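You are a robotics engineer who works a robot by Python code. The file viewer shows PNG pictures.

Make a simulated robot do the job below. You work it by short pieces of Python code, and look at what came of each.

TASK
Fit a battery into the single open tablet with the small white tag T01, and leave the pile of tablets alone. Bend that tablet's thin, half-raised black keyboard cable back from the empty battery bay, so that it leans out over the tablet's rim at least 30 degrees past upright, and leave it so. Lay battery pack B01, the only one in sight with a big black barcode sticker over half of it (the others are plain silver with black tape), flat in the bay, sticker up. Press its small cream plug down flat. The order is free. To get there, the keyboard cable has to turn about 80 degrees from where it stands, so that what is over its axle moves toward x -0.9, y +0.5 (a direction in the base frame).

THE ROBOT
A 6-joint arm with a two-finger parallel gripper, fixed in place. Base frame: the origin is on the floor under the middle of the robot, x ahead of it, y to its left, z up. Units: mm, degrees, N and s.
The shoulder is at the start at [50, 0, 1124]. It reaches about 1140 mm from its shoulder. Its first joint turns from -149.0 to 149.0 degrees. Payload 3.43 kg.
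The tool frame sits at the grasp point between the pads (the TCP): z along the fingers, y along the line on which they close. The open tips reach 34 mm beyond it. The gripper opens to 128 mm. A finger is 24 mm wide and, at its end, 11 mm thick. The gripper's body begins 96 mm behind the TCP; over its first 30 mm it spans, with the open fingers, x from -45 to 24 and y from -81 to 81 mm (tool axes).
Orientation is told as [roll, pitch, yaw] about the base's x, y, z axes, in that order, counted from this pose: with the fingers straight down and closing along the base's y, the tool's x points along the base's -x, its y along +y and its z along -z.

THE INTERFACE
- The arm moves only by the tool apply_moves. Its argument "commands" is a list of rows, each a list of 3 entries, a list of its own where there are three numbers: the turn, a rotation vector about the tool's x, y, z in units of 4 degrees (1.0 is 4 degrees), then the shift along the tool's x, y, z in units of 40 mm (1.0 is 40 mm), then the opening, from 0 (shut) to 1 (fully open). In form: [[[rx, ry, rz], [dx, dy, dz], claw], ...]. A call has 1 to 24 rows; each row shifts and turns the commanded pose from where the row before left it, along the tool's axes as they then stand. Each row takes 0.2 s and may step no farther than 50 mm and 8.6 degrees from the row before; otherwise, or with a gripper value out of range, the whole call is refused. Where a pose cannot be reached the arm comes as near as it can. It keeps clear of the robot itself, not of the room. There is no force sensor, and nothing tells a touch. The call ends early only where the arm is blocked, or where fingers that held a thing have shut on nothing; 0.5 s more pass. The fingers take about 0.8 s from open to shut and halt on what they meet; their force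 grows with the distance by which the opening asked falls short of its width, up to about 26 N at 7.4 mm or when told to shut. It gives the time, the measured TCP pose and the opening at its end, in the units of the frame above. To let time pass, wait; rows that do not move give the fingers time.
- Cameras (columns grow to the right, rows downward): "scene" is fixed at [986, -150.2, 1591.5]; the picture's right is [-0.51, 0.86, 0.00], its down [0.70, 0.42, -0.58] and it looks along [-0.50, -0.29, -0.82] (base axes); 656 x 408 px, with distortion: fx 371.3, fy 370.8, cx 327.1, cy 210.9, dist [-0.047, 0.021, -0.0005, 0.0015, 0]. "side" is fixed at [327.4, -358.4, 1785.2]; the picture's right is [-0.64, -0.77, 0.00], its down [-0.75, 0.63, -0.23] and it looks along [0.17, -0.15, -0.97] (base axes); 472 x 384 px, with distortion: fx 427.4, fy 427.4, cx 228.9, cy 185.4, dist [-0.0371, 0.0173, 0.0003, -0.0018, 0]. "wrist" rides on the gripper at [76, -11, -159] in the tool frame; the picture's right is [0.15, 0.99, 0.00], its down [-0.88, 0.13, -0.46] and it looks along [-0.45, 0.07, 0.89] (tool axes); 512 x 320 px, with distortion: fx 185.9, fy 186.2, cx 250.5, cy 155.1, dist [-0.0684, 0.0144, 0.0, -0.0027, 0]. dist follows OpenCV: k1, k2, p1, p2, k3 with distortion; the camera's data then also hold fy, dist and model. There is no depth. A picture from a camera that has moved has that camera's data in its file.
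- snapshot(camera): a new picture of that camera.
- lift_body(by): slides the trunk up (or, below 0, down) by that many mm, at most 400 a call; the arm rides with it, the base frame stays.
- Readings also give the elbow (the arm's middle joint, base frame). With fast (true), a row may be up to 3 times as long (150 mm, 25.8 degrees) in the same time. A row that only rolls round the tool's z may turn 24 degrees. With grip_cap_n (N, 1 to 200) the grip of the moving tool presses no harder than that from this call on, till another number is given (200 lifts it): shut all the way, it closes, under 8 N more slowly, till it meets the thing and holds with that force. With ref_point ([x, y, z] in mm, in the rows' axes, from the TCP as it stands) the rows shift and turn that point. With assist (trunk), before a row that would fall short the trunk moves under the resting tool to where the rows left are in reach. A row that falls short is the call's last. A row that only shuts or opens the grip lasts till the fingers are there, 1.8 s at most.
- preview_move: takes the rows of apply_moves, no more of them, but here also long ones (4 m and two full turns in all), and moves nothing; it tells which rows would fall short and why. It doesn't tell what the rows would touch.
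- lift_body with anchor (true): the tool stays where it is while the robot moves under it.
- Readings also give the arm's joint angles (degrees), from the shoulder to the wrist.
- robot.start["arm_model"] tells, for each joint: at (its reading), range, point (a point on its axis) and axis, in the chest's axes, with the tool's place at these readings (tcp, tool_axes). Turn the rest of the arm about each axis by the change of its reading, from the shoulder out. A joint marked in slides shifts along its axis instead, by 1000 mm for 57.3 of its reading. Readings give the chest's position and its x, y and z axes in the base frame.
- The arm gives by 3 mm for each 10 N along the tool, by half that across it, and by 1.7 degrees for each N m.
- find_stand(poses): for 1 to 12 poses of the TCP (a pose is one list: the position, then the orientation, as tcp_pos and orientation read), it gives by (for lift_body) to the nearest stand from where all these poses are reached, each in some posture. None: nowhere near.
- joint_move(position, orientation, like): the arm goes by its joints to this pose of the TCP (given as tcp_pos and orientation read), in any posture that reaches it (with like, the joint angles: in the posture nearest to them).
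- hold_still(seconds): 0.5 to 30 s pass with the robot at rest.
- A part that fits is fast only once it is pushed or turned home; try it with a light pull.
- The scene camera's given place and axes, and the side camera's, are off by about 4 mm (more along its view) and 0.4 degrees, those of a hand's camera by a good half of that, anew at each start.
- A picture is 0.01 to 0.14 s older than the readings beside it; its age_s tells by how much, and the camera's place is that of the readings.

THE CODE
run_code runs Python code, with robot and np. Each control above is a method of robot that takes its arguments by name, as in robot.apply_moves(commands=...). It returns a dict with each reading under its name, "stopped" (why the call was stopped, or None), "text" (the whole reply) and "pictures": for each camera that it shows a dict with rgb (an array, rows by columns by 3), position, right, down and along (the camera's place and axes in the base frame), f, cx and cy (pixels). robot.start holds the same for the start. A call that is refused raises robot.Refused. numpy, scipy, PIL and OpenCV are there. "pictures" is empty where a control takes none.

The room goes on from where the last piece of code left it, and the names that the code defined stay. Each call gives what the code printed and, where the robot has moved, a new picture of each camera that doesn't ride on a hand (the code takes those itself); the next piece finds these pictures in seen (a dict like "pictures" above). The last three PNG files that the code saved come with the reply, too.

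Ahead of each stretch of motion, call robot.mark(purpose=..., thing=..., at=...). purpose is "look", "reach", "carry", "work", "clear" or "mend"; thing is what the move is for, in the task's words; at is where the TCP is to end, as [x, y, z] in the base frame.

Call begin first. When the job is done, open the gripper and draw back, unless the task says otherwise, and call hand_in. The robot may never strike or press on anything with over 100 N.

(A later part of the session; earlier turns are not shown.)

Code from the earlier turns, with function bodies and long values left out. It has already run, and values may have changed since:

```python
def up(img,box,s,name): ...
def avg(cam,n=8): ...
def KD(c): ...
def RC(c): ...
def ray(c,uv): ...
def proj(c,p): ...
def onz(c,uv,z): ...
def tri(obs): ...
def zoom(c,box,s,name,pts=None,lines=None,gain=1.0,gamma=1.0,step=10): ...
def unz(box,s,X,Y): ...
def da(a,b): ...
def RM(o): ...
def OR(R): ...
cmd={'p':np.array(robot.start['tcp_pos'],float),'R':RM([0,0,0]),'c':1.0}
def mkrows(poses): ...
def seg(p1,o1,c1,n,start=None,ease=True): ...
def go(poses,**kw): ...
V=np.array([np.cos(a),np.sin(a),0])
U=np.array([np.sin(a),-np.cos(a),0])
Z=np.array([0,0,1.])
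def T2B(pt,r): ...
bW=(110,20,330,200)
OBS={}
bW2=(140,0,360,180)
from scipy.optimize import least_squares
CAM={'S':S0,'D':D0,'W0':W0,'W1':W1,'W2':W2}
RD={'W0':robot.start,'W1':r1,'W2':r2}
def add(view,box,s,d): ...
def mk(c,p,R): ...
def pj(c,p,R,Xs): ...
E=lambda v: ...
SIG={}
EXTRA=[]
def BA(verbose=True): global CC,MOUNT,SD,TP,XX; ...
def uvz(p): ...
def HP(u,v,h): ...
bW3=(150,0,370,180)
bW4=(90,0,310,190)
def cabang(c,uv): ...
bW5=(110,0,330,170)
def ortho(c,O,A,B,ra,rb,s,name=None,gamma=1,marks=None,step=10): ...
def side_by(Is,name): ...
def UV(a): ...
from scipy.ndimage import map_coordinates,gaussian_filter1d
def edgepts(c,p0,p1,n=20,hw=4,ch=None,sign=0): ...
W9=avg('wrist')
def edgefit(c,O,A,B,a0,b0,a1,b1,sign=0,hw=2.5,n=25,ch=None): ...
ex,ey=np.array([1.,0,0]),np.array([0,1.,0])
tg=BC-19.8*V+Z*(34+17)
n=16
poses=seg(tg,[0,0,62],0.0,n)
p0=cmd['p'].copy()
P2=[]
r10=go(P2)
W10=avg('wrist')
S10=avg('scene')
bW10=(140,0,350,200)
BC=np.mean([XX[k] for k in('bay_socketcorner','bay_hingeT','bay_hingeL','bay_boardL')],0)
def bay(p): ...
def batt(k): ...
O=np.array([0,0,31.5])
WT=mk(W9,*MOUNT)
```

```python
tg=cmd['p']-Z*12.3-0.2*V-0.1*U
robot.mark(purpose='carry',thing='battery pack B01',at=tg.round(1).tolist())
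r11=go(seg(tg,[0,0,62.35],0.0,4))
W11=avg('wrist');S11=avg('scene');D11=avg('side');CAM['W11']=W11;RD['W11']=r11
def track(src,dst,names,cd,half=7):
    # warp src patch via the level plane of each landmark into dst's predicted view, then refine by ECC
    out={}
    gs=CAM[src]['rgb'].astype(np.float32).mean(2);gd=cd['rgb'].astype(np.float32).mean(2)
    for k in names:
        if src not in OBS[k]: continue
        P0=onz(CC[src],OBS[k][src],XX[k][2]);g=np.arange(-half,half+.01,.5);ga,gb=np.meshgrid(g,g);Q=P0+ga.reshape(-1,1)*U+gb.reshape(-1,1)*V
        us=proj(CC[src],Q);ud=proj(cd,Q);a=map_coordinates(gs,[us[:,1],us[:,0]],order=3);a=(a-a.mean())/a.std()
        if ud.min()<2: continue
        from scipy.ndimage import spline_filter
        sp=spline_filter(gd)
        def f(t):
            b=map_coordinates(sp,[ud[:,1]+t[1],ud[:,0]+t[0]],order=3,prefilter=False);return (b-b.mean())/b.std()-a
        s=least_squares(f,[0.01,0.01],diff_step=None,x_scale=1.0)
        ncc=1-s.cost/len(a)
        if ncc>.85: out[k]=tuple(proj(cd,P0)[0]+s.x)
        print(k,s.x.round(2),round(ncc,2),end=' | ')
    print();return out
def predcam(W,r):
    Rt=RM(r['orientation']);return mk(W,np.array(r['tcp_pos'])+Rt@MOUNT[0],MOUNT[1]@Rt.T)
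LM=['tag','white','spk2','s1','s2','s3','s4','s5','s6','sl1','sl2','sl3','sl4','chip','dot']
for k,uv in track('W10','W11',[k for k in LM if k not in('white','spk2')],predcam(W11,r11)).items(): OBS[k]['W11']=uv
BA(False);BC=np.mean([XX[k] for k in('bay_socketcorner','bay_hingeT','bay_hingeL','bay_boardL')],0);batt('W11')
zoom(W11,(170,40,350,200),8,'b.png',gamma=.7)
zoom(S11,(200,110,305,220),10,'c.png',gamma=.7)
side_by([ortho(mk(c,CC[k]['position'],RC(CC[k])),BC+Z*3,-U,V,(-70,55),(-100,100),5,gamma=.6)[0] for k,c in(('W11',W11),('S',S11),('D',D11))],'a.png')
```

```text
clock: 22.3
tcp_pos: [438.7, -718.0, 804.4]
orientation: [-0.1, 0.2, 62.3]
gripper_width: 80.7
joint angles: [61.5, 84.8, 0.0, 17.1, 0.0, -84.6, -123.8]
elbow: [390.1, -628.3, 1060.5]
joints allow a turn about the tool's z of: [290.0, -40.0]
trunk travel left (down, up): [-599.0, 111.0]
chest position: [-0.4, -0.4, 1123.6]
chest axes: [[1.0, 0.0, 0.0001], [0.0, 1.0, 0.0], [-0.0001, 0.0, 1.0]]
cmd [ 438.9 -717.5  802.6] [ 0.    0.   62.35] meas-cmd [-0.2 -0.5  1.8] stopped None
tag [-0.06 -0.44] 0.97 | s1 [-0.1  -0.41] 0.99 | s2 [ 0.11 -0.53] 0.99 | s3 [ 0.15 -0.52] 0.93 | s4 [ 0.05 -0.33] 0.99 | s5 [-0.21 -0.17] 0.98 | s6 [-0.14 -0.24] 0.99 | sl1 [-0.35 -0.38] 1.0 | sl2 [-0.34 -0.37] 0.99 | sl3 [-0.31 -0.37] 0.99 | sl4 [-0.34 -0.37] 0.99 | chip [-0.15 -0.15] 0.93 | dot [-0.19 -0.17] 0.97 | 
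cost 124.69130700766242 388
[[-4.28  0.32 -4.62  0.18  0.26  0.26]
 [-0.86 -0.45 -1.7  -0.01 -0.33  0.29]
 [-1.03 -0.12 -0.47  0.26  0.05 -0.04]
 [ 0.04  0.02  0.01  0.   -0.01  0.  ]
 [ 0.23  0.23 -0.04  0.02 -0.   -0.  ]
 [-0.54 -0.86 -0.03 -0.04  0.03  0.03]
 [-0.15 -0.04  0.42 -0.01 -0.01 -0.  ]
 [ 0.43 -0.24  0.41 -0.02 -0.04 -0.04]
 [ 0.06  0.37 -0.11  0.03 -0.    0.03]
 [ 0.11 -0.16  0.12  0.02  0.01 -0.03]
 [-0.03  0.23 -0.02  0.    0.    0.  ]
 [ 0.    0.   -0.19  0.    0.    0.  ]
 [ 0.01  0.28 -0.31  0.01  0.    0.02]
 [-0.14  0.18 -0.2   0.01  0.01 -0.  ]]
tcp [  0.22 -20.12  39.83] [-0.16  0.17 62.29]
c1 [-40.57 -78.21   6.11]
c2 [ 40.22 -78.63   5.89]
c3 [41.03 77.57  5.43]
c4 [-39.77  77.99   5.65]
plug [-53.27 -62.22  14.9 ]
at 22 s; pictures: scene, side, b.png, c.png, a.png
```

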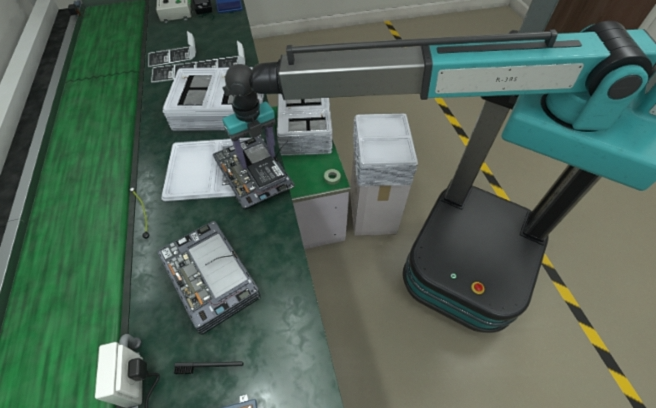

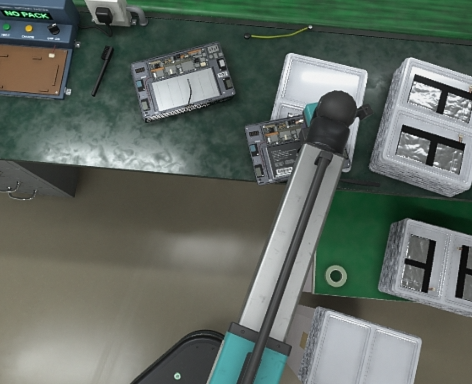

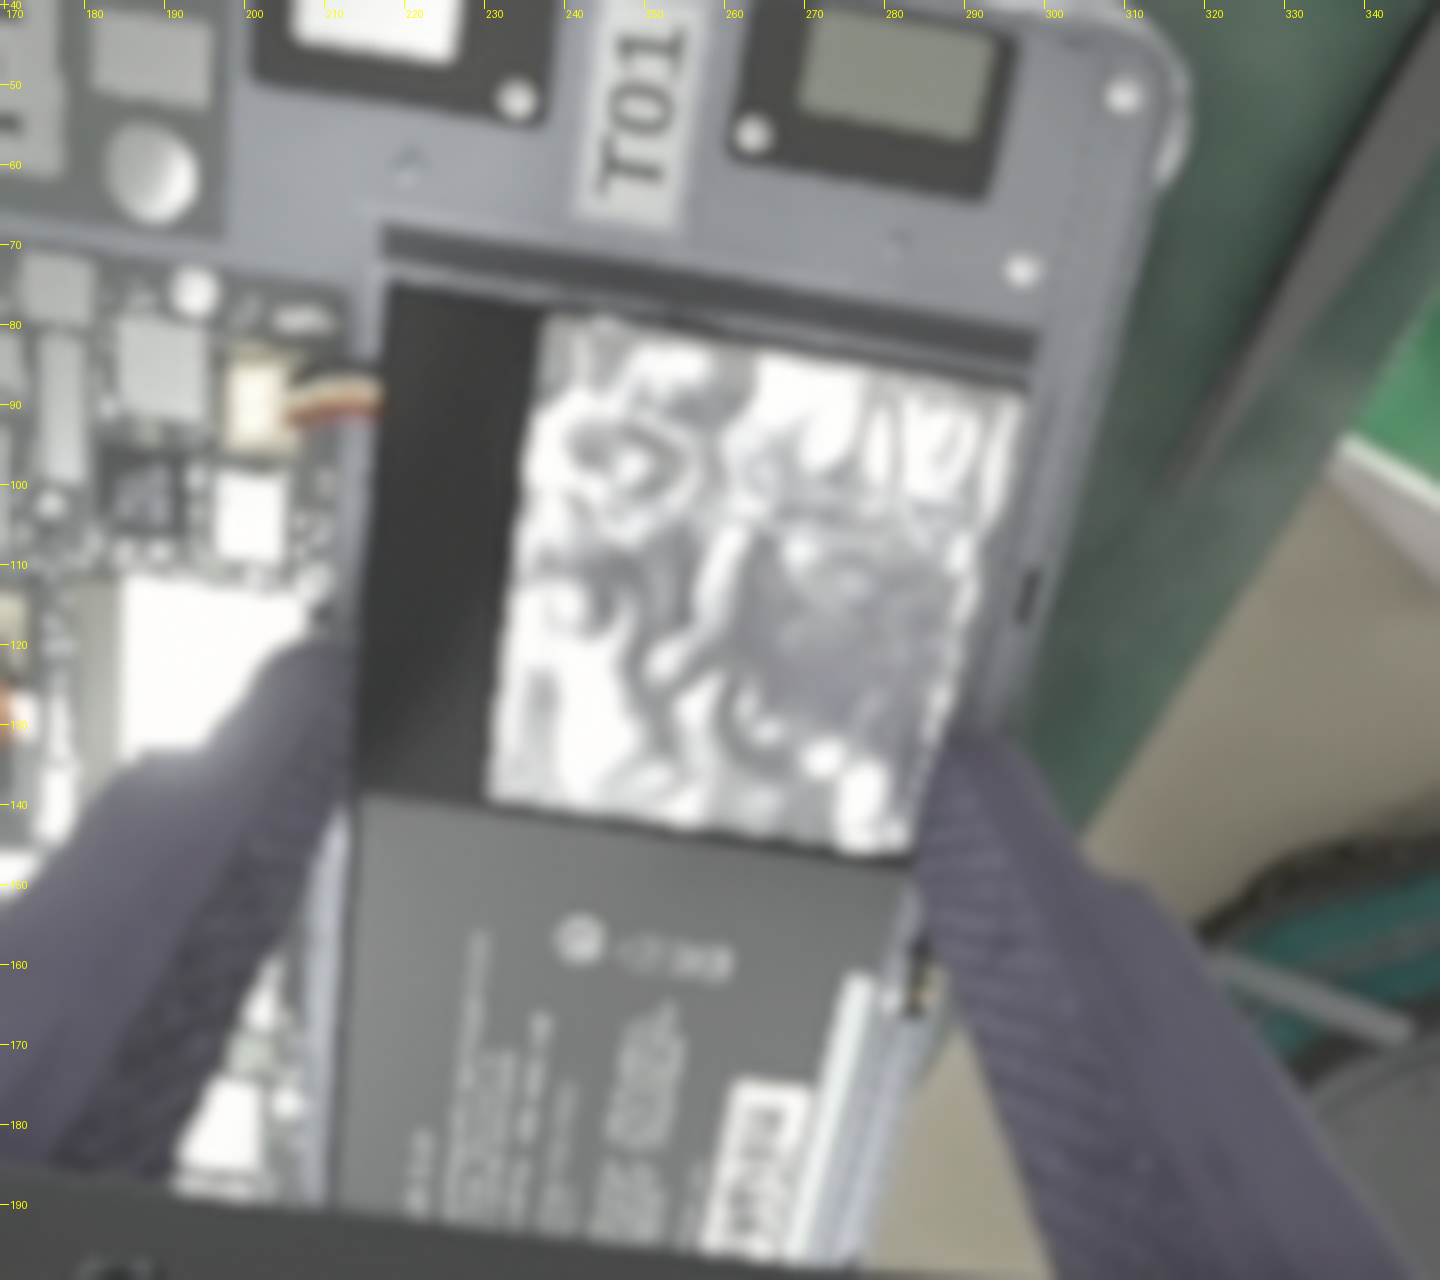

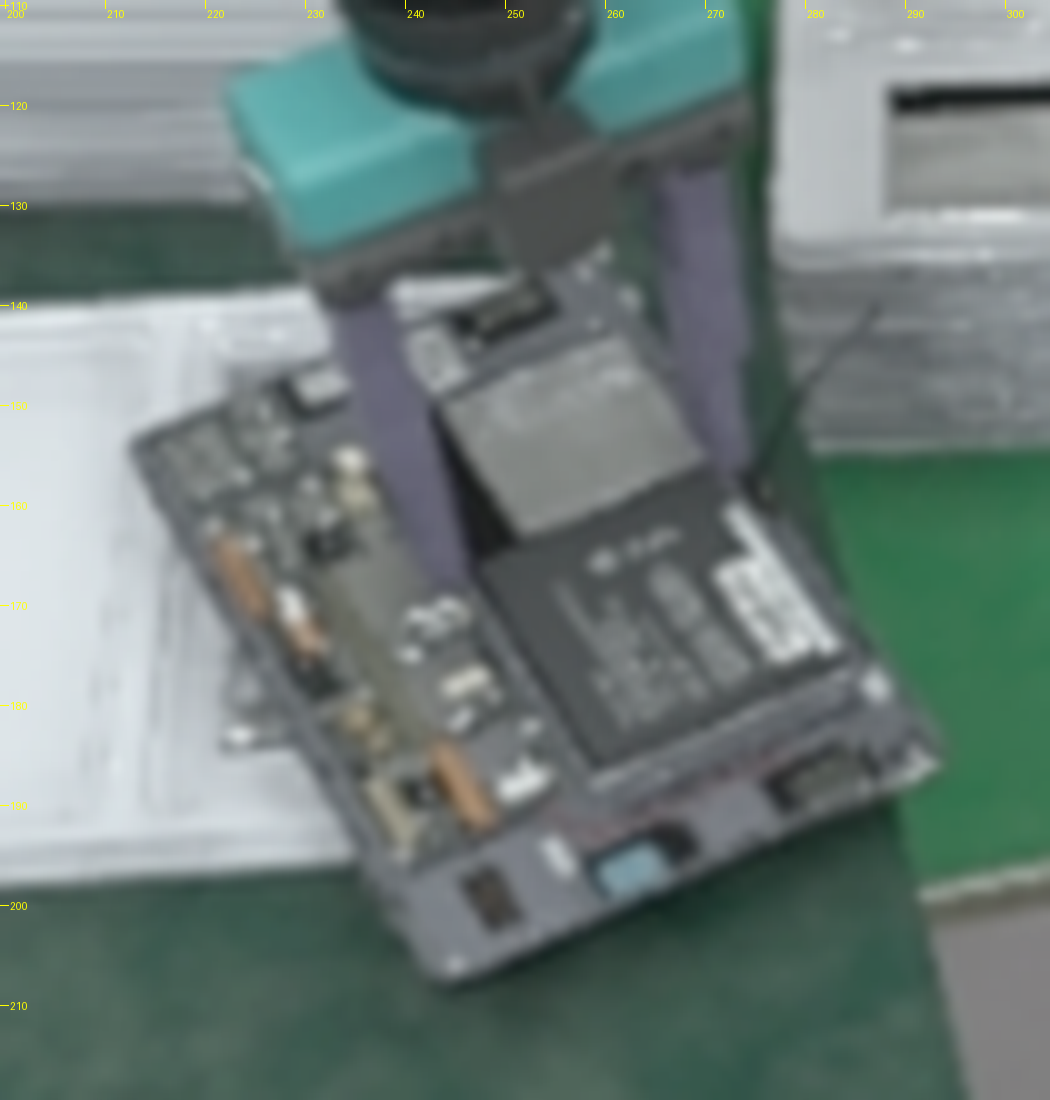

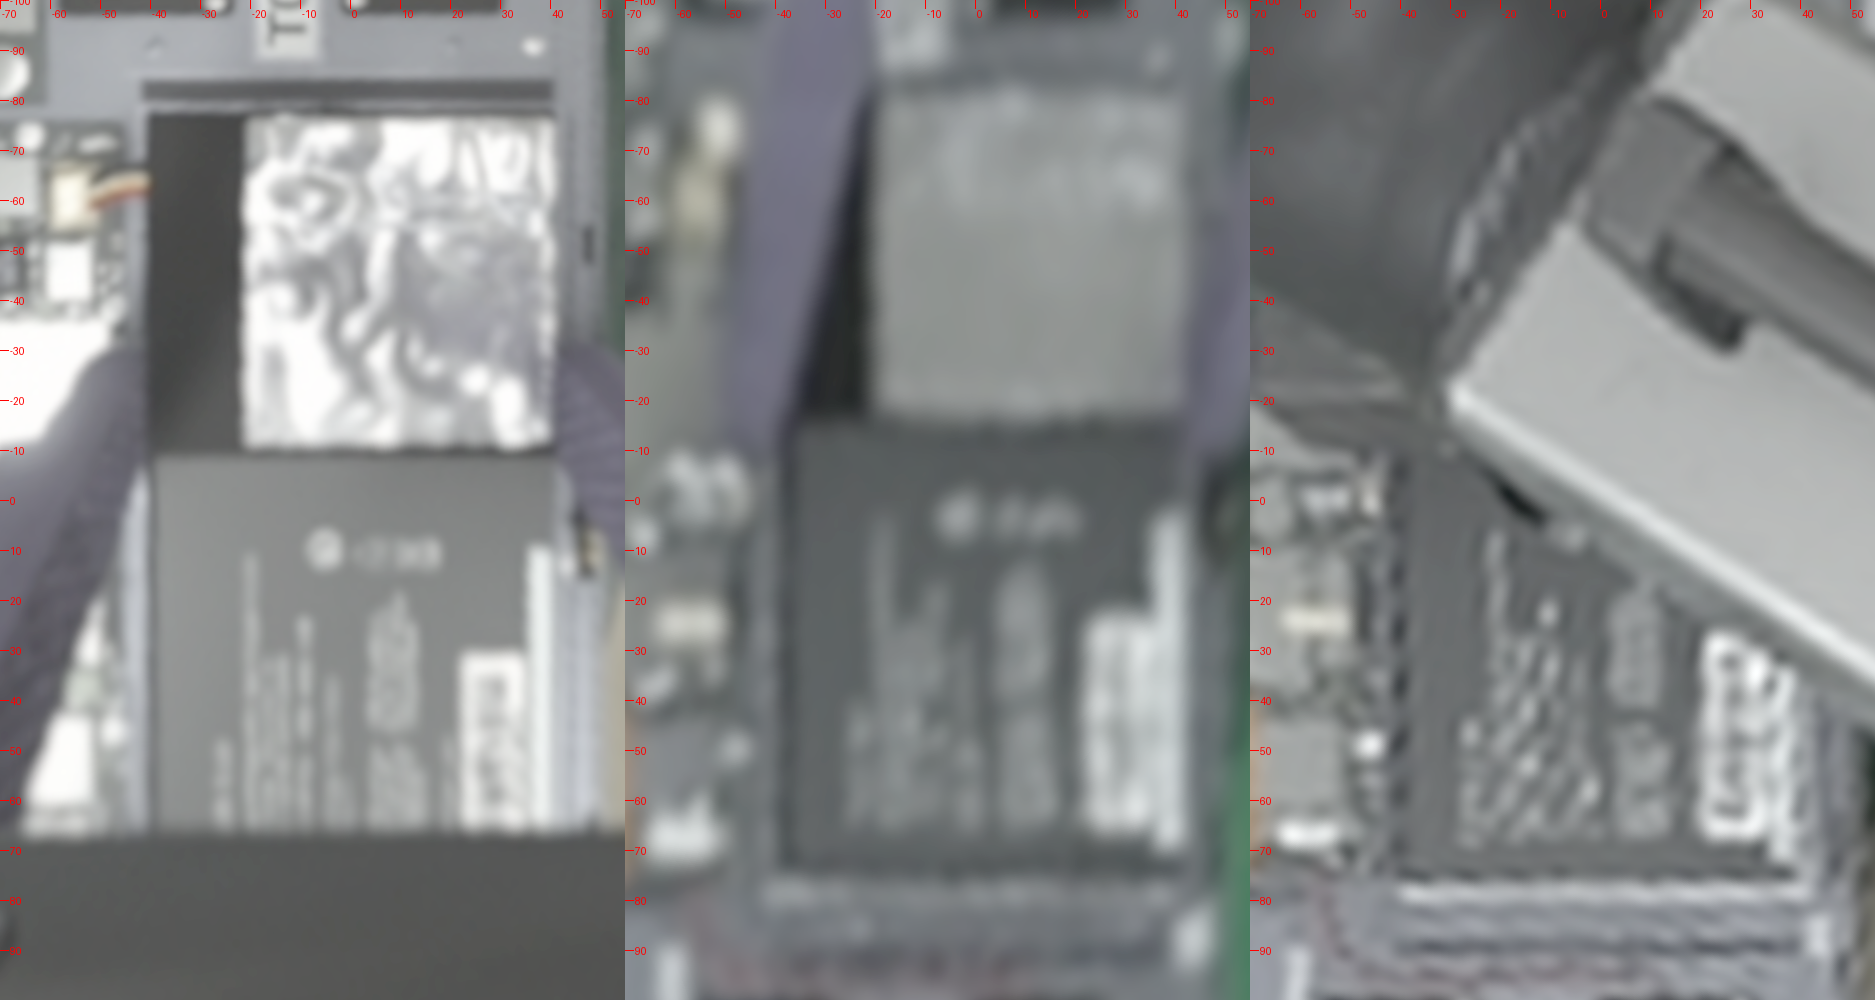

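```python
tg=cmd['p']-Z*2.4+0.7*V+0.2*U
robot.mark(purpose='carry',thing='battery pack B01',at=tg.round(1).tolist())
r12=go(seg(tg,[0,0,62.3],0.0,2))
W12=avg('wrist');S12=avg('scene');D12=avg('side');CAM['W12']=W12;RD['W12']=r12
for k,uv in track('W10','W12',[k for k in LM if k not in('white','spk2')],predcam(W12,r12)).items(): OBS[k]['W12']=uv
BA(False);BC=np.mean([XX[k] for k in('bay_socketcorner','bay_hingeT','bay_hingeL','bay_boardL')],0);batt('W12')
side_by([ortho(mk(c,CC[k]['position'],RC(CC[k])),BC+Z*3,-U,V,(-70,55),(-100,100),5,gamma=.6)[0] for k,c in(('W12',W12),('S',S12),('D',D12))],'a.png')
```

```text
clock: 22.9
tcp_pos: [437.6, -716.8, 803.6]
orientation: [0.0, 0.3, 62.3]
gripper_width: 80.7
joint angles: [61.5, 84.8, 0.0, 17.1, -0.2, -84.7, -123.7]
elbow: [392.7, -628.9, 1056.9]
joints allow a turn about the tool's z of: [290.0, -40.0]
trunk travel left (down, up): [-599.0, 111.0]
chest position: [-0.6, -0.2, 1123.7]
chest axes: [[1.0, 0.0, 0.0003], [0.0, 1.0, -0.0002], [-0.0003, 0.0002, 1.0]]
cmd [ 439.4 -717.   800.2] [ 0.   0.  62.3] meas-cmd [-1.8  0.2  3.4] stopped None
tag [1.57 0.44] 0.97 | s1 [1.52 0.45] 0.99 | s2 [1.73 0.35] 0.99 | s3 [1.5  0.45] 0.94 | s4 [1.52 0.44] 0.99 | s5 [1.2  0.72] 0.99 | s6 [1.45 0.57] 0.98 | sl1 [1.13 0.43] 1.0 | sl2 [1.12 0.43] 0.99 | sl3 [1.14 0.42] 0.99 | sl4 [1.09 0.43] 0.99 | chip [1.43 0.7 ] 0.96 | dot [1.24 0.56] 0.98 | 
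cost 128.6395855743812 414
[[-4.17  0.39 -4.6   0.17  0.26  0.25]
 [-0.89 -0.49 -1.62 -0.01 -0.33  0.29]
 [-1.04 -0.14 -0.48  0.26  0.04 -0.04]
 [ 0.04  0.01  0.01  0.   -0.01  0.  ]
 [ 0.23  0.23 -0.03  0.02 -0.   -0.  ]
 [-0.58 -0.85 -0.02 -0.04  0.03  0.03]
 [-0.18 -0.03  0.43 -0.01 -0.01 -0.01]
 [ 0.43 -0.25  0.43 -0.02 -0.04 -0.04]
 [ 0.05  0.37 -0.1   0.03 -0.    0.03]
 [ 0.11 -0.16  0.12  0.02  0.01 -0.03]
 [-0.03  0.22 -0.02  0.    0.    0.  ]
 [-0.   -0.   -0.19  0.    0.    0.  ]
 [-0.03  0.29 -0.29  0.01  0.    0.02]
 [-0.17  0.19 -0.18  0.01  0.   -0.01]
 [ 0.17 -0.04 -0.12  0.    0.    0.01]]
tcp [  0.21 -20.03  38.63] [ 0.    0.28 62.27]
c1 [-40.46 -78.2    4.91]
c2 [ 40.33 -78.58   4.91]
c3 [41.06 77.62  4.16]
c4 [-39.73  78.     4.15]
plug [-53.19 -62.2   13.63]
at 23 s; pictures: scene, side, a.png
```

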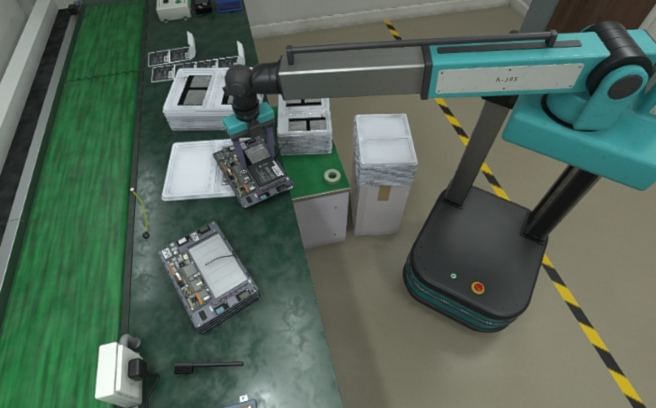

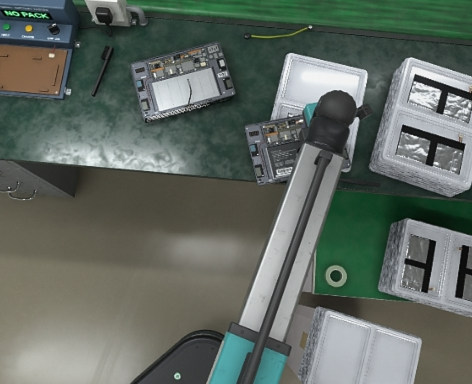

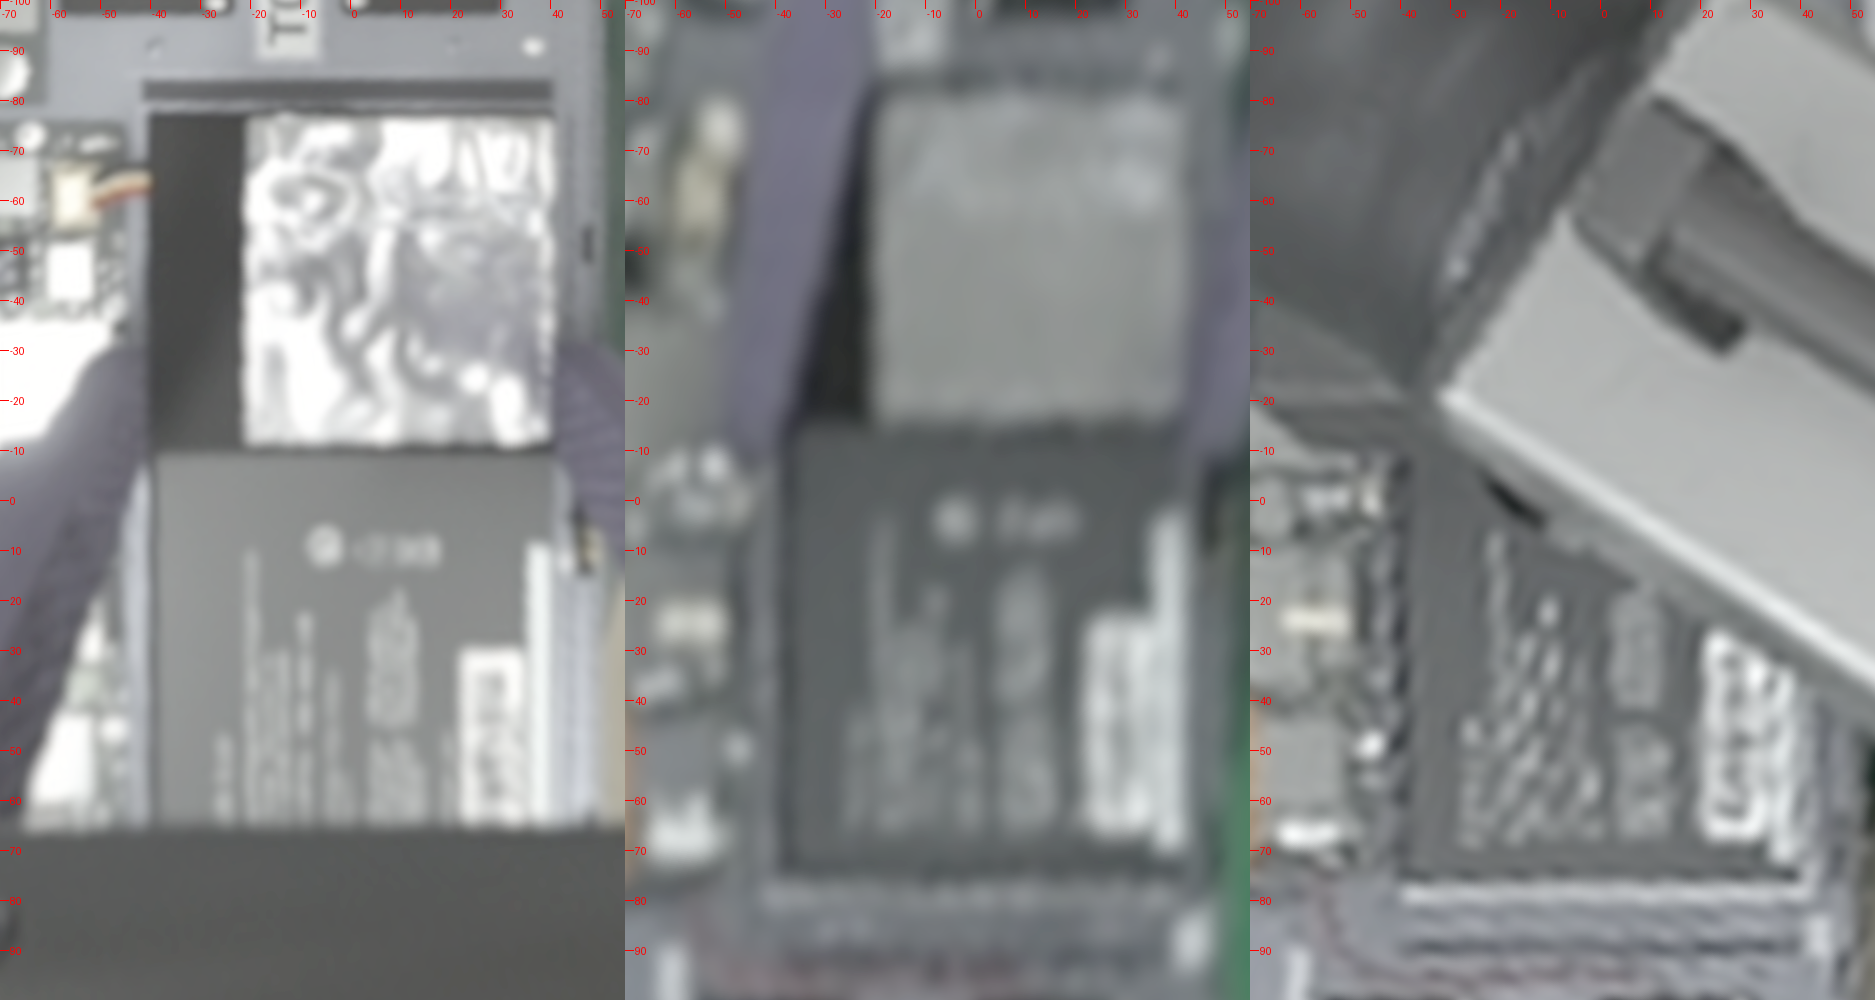

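```python
tg=cmd['p']+Z*1.1-0.1*V
robot.mark(purpose='clear',thing='battery pack B01',at=tg.round(1).tolist())
r13=go([(tg,cmd['R'],0.0),(tg,cmd['R'],0.69)])
W13=avg('wrist');S13=avg('scene');D13=avg('side');CAM['W13']=W13;RD['W13']=r13
for k,uv in track('W10','W13',[k for k in LM if k not in('white','spk2')],predcam(W13,r13)).items(): OBS[k]['W13']=uv
BA(False);BC=np.mean([XX[k] for k in('bay_socketcorner','bay_hingeT','bay_hingeL','bay_boardL')],0);batt('W13')
side_by([ortho(mk(c,CC[k]['position'],RC(CC[k])),BC+Z*3,-U,V,(-70,55),(-100,100),5,gamma=.6)[0] for k,c in(('W13',W13),('S',S13),('D',D13))],'a.png')
zoom(W13,(170,40,350,200),8,'b.png',gamma=.7)
```

```text
clock: 23.8
tcp_pos: [437.6, -716.7, 803.4]
orientation: [0.3, 0.3, 62.3]
gripper_width: 88.3
joint angles: [61.4, 84.8, 0.0, 17.2, -0.4, -84.9, -123.7]
elbow: [392.1, -627.7, 1056.7]
joints allow a turn about the tool's z of: [290.0, -40.0]
trunk travel left (down, up): [-599.0, 111.0]
chest position: [-0.6, -0.2, 1123.6]
chest axes: [[1.0, 0.0, 0.0003], [0.0, 1.0, -0.0002], [-0.0003, 0.0002, 1.0]]
cmd [ 439.3 -717.1  801.3] [ 0.   0.  62.3] meas-cmd [-1.7  0.4  2.1] stopped None
tag [4.83 0.94] 0.93 | s1 [4.99 0.86] 0.99 | s2 [4.97 0.99] 0.99 | s3 [-1.95 -0.61] 0.32 | s4 [4.59 1.09] 0.98 | s5 [4.35 0.69] 0.99 | s6 [4.51 0.68] 0.99 | sl1 [4.68 0.54] 1.0 | sl2 [4.72 0.55] 0.99 | sl3 [4.68 0.54] 0.99 | sl4 [4.55 0.52] 0.99 | chip [4.27 0.64] 0.96 | dot [4.12 0.58] 0.97 | 
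cost 184.55726961694958 438
[[-2.81  0.35 -4.67  0.1   0.2   0.24]
 [-0.89 -1.04 -1.01  0.03 -0.32  0.27]
 [-1.   -0.53 -0.47  0.28 -0.04 -0.13]
 [ 0.03 -0.    0.01 -0.   -0.01  0.01]
 [ 0.15  0.3  -0.06  0.02  0.   -0.01]
 [-0.88 -0.73 -0.06 -0.03  0.04  0.01]
 [-0.57  0.15  0.45 -0.01 -0.   -0.02]
 [ 0.3  -0.14  0.47 -0.02 -0.04 -0.05]
 [-0.12  0.42 -0.12  0.04  0.01  0.02]
 [ 0.12 -0.2   0.13  0.01  0.01 -0.03]
 [-0.1   0.23 -0.03  0.    0.    0.  ]
 [-0.    0.   -0.2   0.    0.    0.  ]
 [-0.44  0.54 -0.23  0.02  0.01 -0.  ]
 [-0.61  0.46 -0.09  0.01  0.01 -0.03]
 [-0.26  0.23 -0.03  0.    0.01 -0.01]
 [ 2.4  -1.26 -0.2  -0.02 -0.04  0.11]]
tcp [ -2.3  -19.71  39.04] [ 0.28  0.26 62.37]
c1 [-42.91 -77.8    5.11]
c2 [ 37.89 -78.32   5.51]
c3 [38.89 77.88  4.79]
c4 [-41.91  78.39   4.39]
plug [-55.65 -61.78  13.77]
at 24 s; pictures: scene, side, a.png, b.png
```

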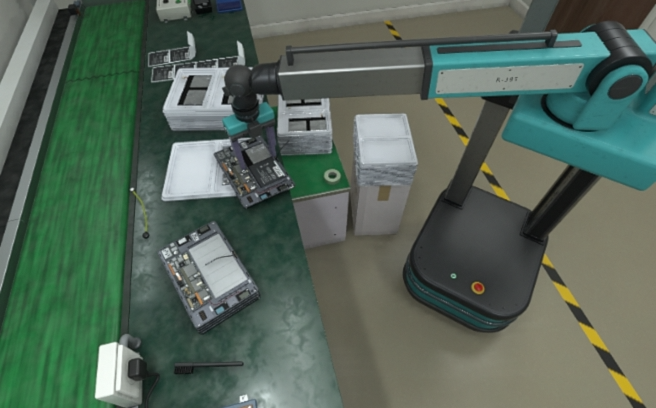

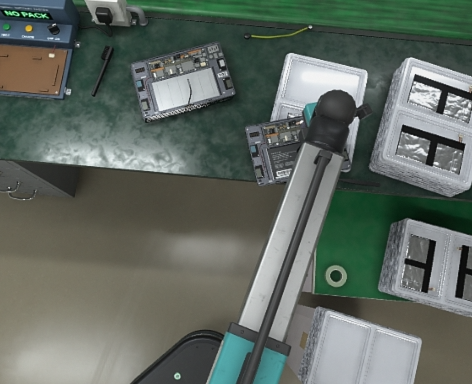

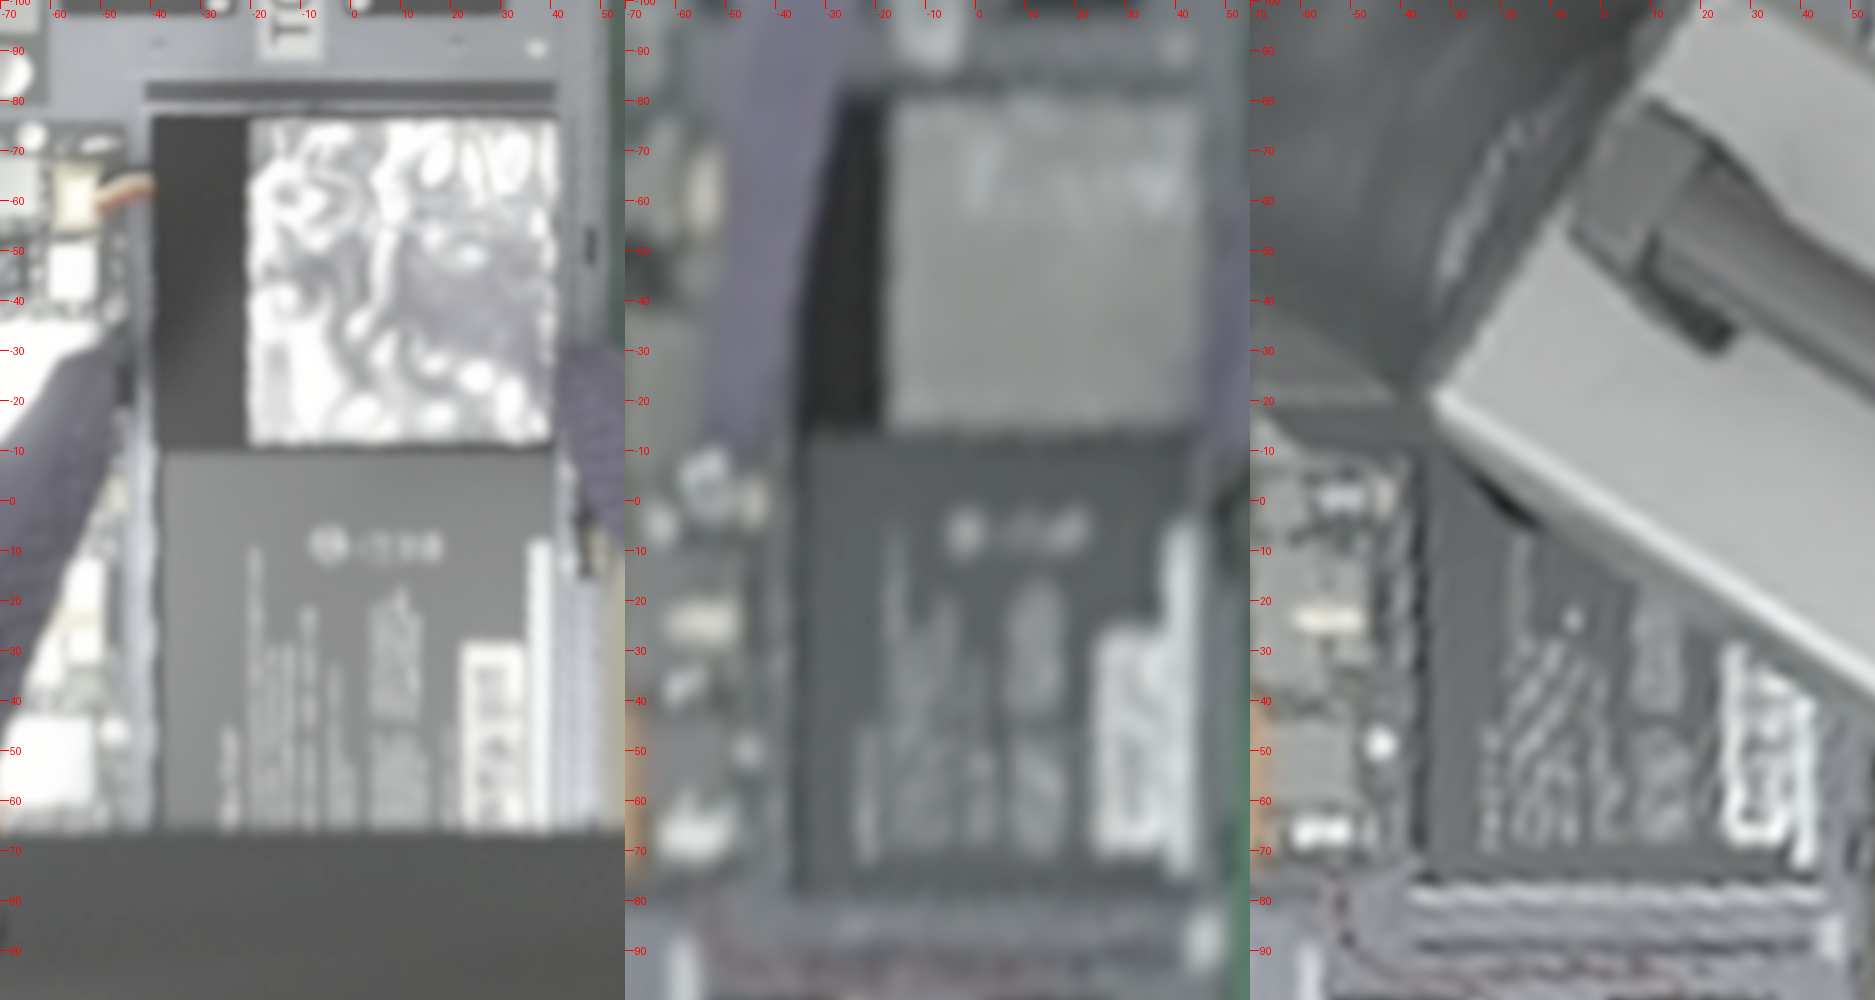

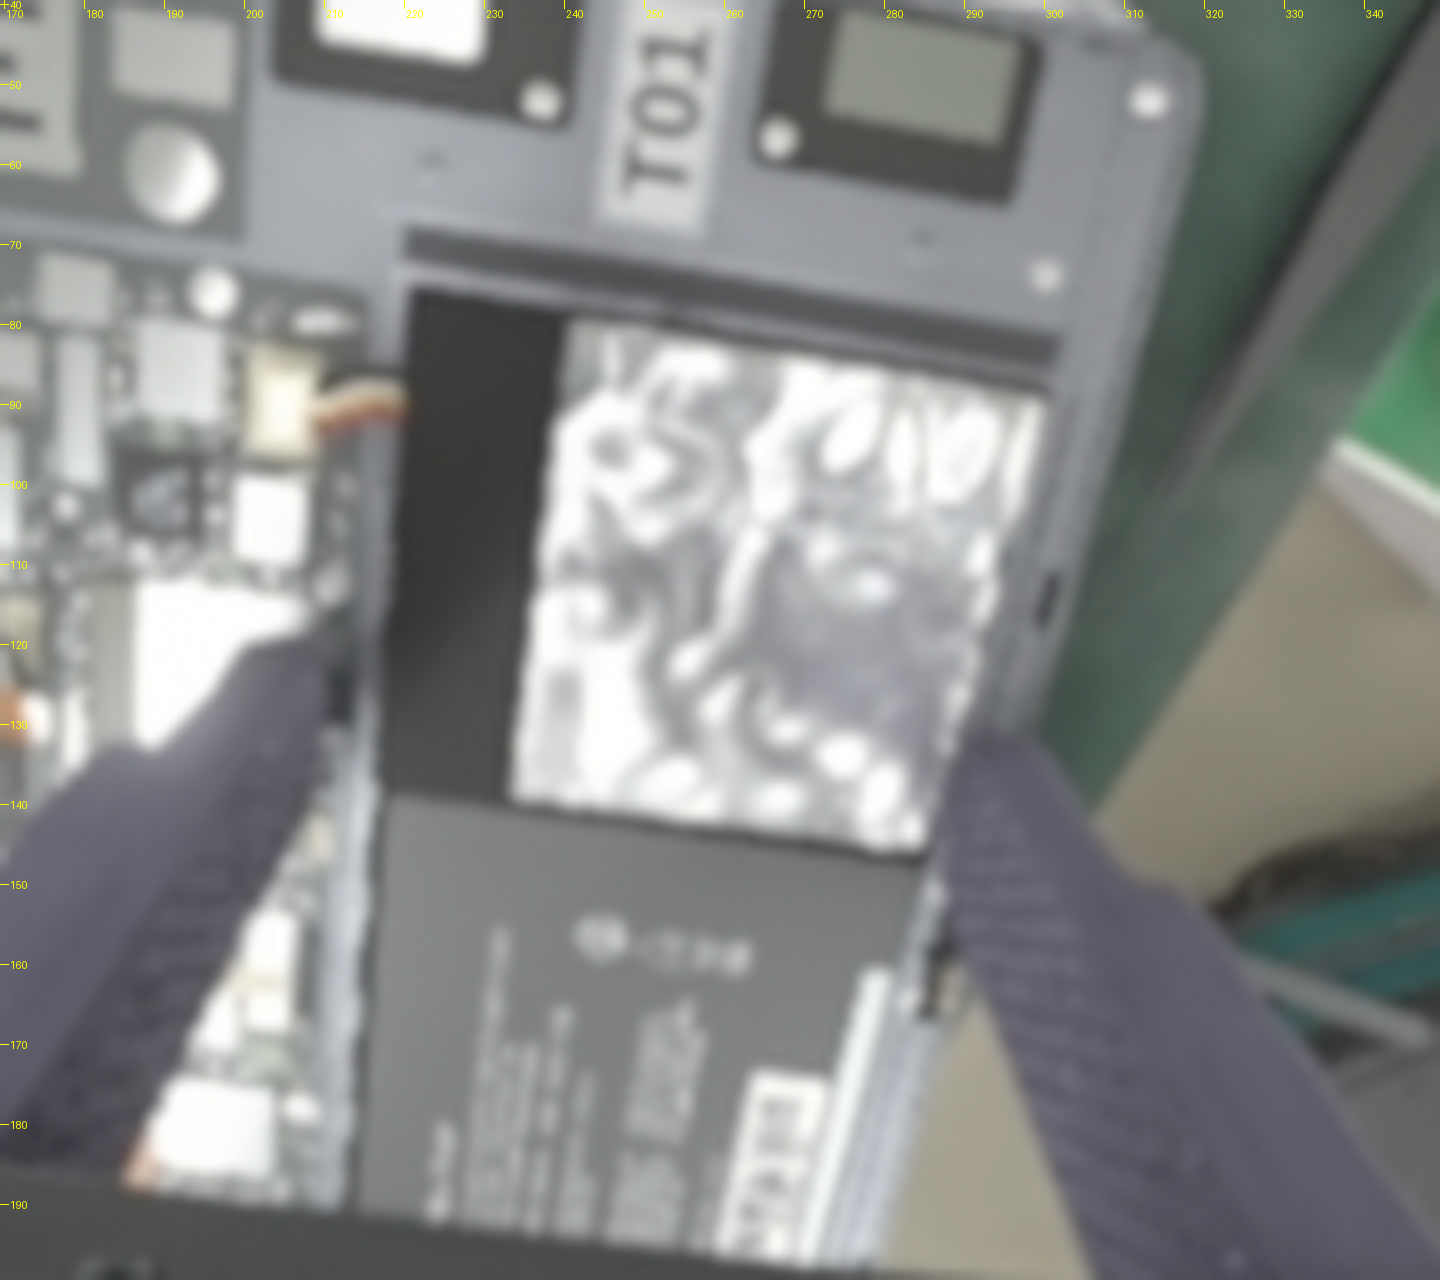

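```python
T13={k:OBS[k].pop('W13') for k in OBS if 'W13' in OBS[k]}
BA(False);BC=np.mean([XX[k] for k in('bay_socketcorner','bay_hingeT','bay_hingeL','bay_boardL')],0)
def BP(a,v,h): return BC-a*U+v*V+Z*(h+34)
p0=cmd['p'].copy();Rc=RM([0,0,62.2]);tg=BP(-51,-61,26)
robot.mark(purpose='clear',thing='battery pack B01',at=(p0+Z*18).round(1).tolist())
r=go([(p0+Z*4,Rc,.69),(p0+Z*11,Rc,.69),(p0+Z*19,Rc,.69)])
W14=avg('wrist');S14=avg('scene');D14=avg('side');CAM['W14']=W14;RD['W14']=r14=r
side_by([ortho(mk(c,k['position'],RC(k)),BC+Z*3,-U,V,(-70,55),(-100,100),5,gamma=.6)[0] for k,c in((predcam(W14,r14),W14),(CC['S'],S14),(CC['D'],D14))],'a.png')
zoom(W14,(170,40,350,200),8,'b.png',gamma=.7)
```

```text
cost 128.63958557236808 414
[[-4.17  0.39 -4.6   0.17  0.26  0.25]
 [-0.89 -0.49 -1.62 -0.01 -0.33  0.29]
 [-1.04 -0.14 -0.48  0.26  0.04 -0.04]
 [ 0.04  0.01  0.01  0.   -0.01  0.  ]
 [ 0.23  0.23 -0.03  0.02 -0.   -0.  ]
 [-0.58 -0.85 -0.02 -0.04  0.03  0.03]
 [-0.18 -0.03  0.43 -0.01 -0.01 -0.01]
 [ 0.43 -0.25  0.43 -0.02 -0.04 -0.04]
 [ 0.05  0.37 -0.1   0.03 -0.    0.03]
 [ 0.11 -0.16  0.12  0.02  0.01 -0.03]
 [-0.03  0.22 -0.02  0.    0.    0.  ]
 [ 0.    0.   -0.19  0.    0.    0.  ]
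 [-0.03  0.29 -0.29  0.01  0.    0.02]
 [-0.17  0.19 -0.18  0.01  0.   -0.01]
 [ 0.17 -0.04 -0.12  0.    0.    0.01]
 [-0.    0.    0.    0.    0.    0.  ]]
clock: 24.9
tcp_pos: [439.3, -718.3, 819.7]
orientation: [0.0, 0.2, 62.3]
gripper_width: 88.3
joint angles: [61.4, 86.0, 0.0, 17.1, -0.2, -85.9, -123.7]
elbow: [394.7, -630.4, 1072.0]
joints allow a turn about the tool's z of: [290.0, -40.0]
trunk travel left (down, up): [-599.0, 111.0]
chest position: [-0.4, -0.4, 1123.6]
chest axes: [[1.0, 0.0, 0.0001], [0.0, 1.0, 0.0], [-0.0001, 0.0, 1.0]]
cmd [ 439.3 -717.1  820.3] [ 0.   0.  62.2] meas-cmd [-0.  -1.2 -0.6] stopped None
at 25 s; pictures: scene, side, a.png, b.png
```

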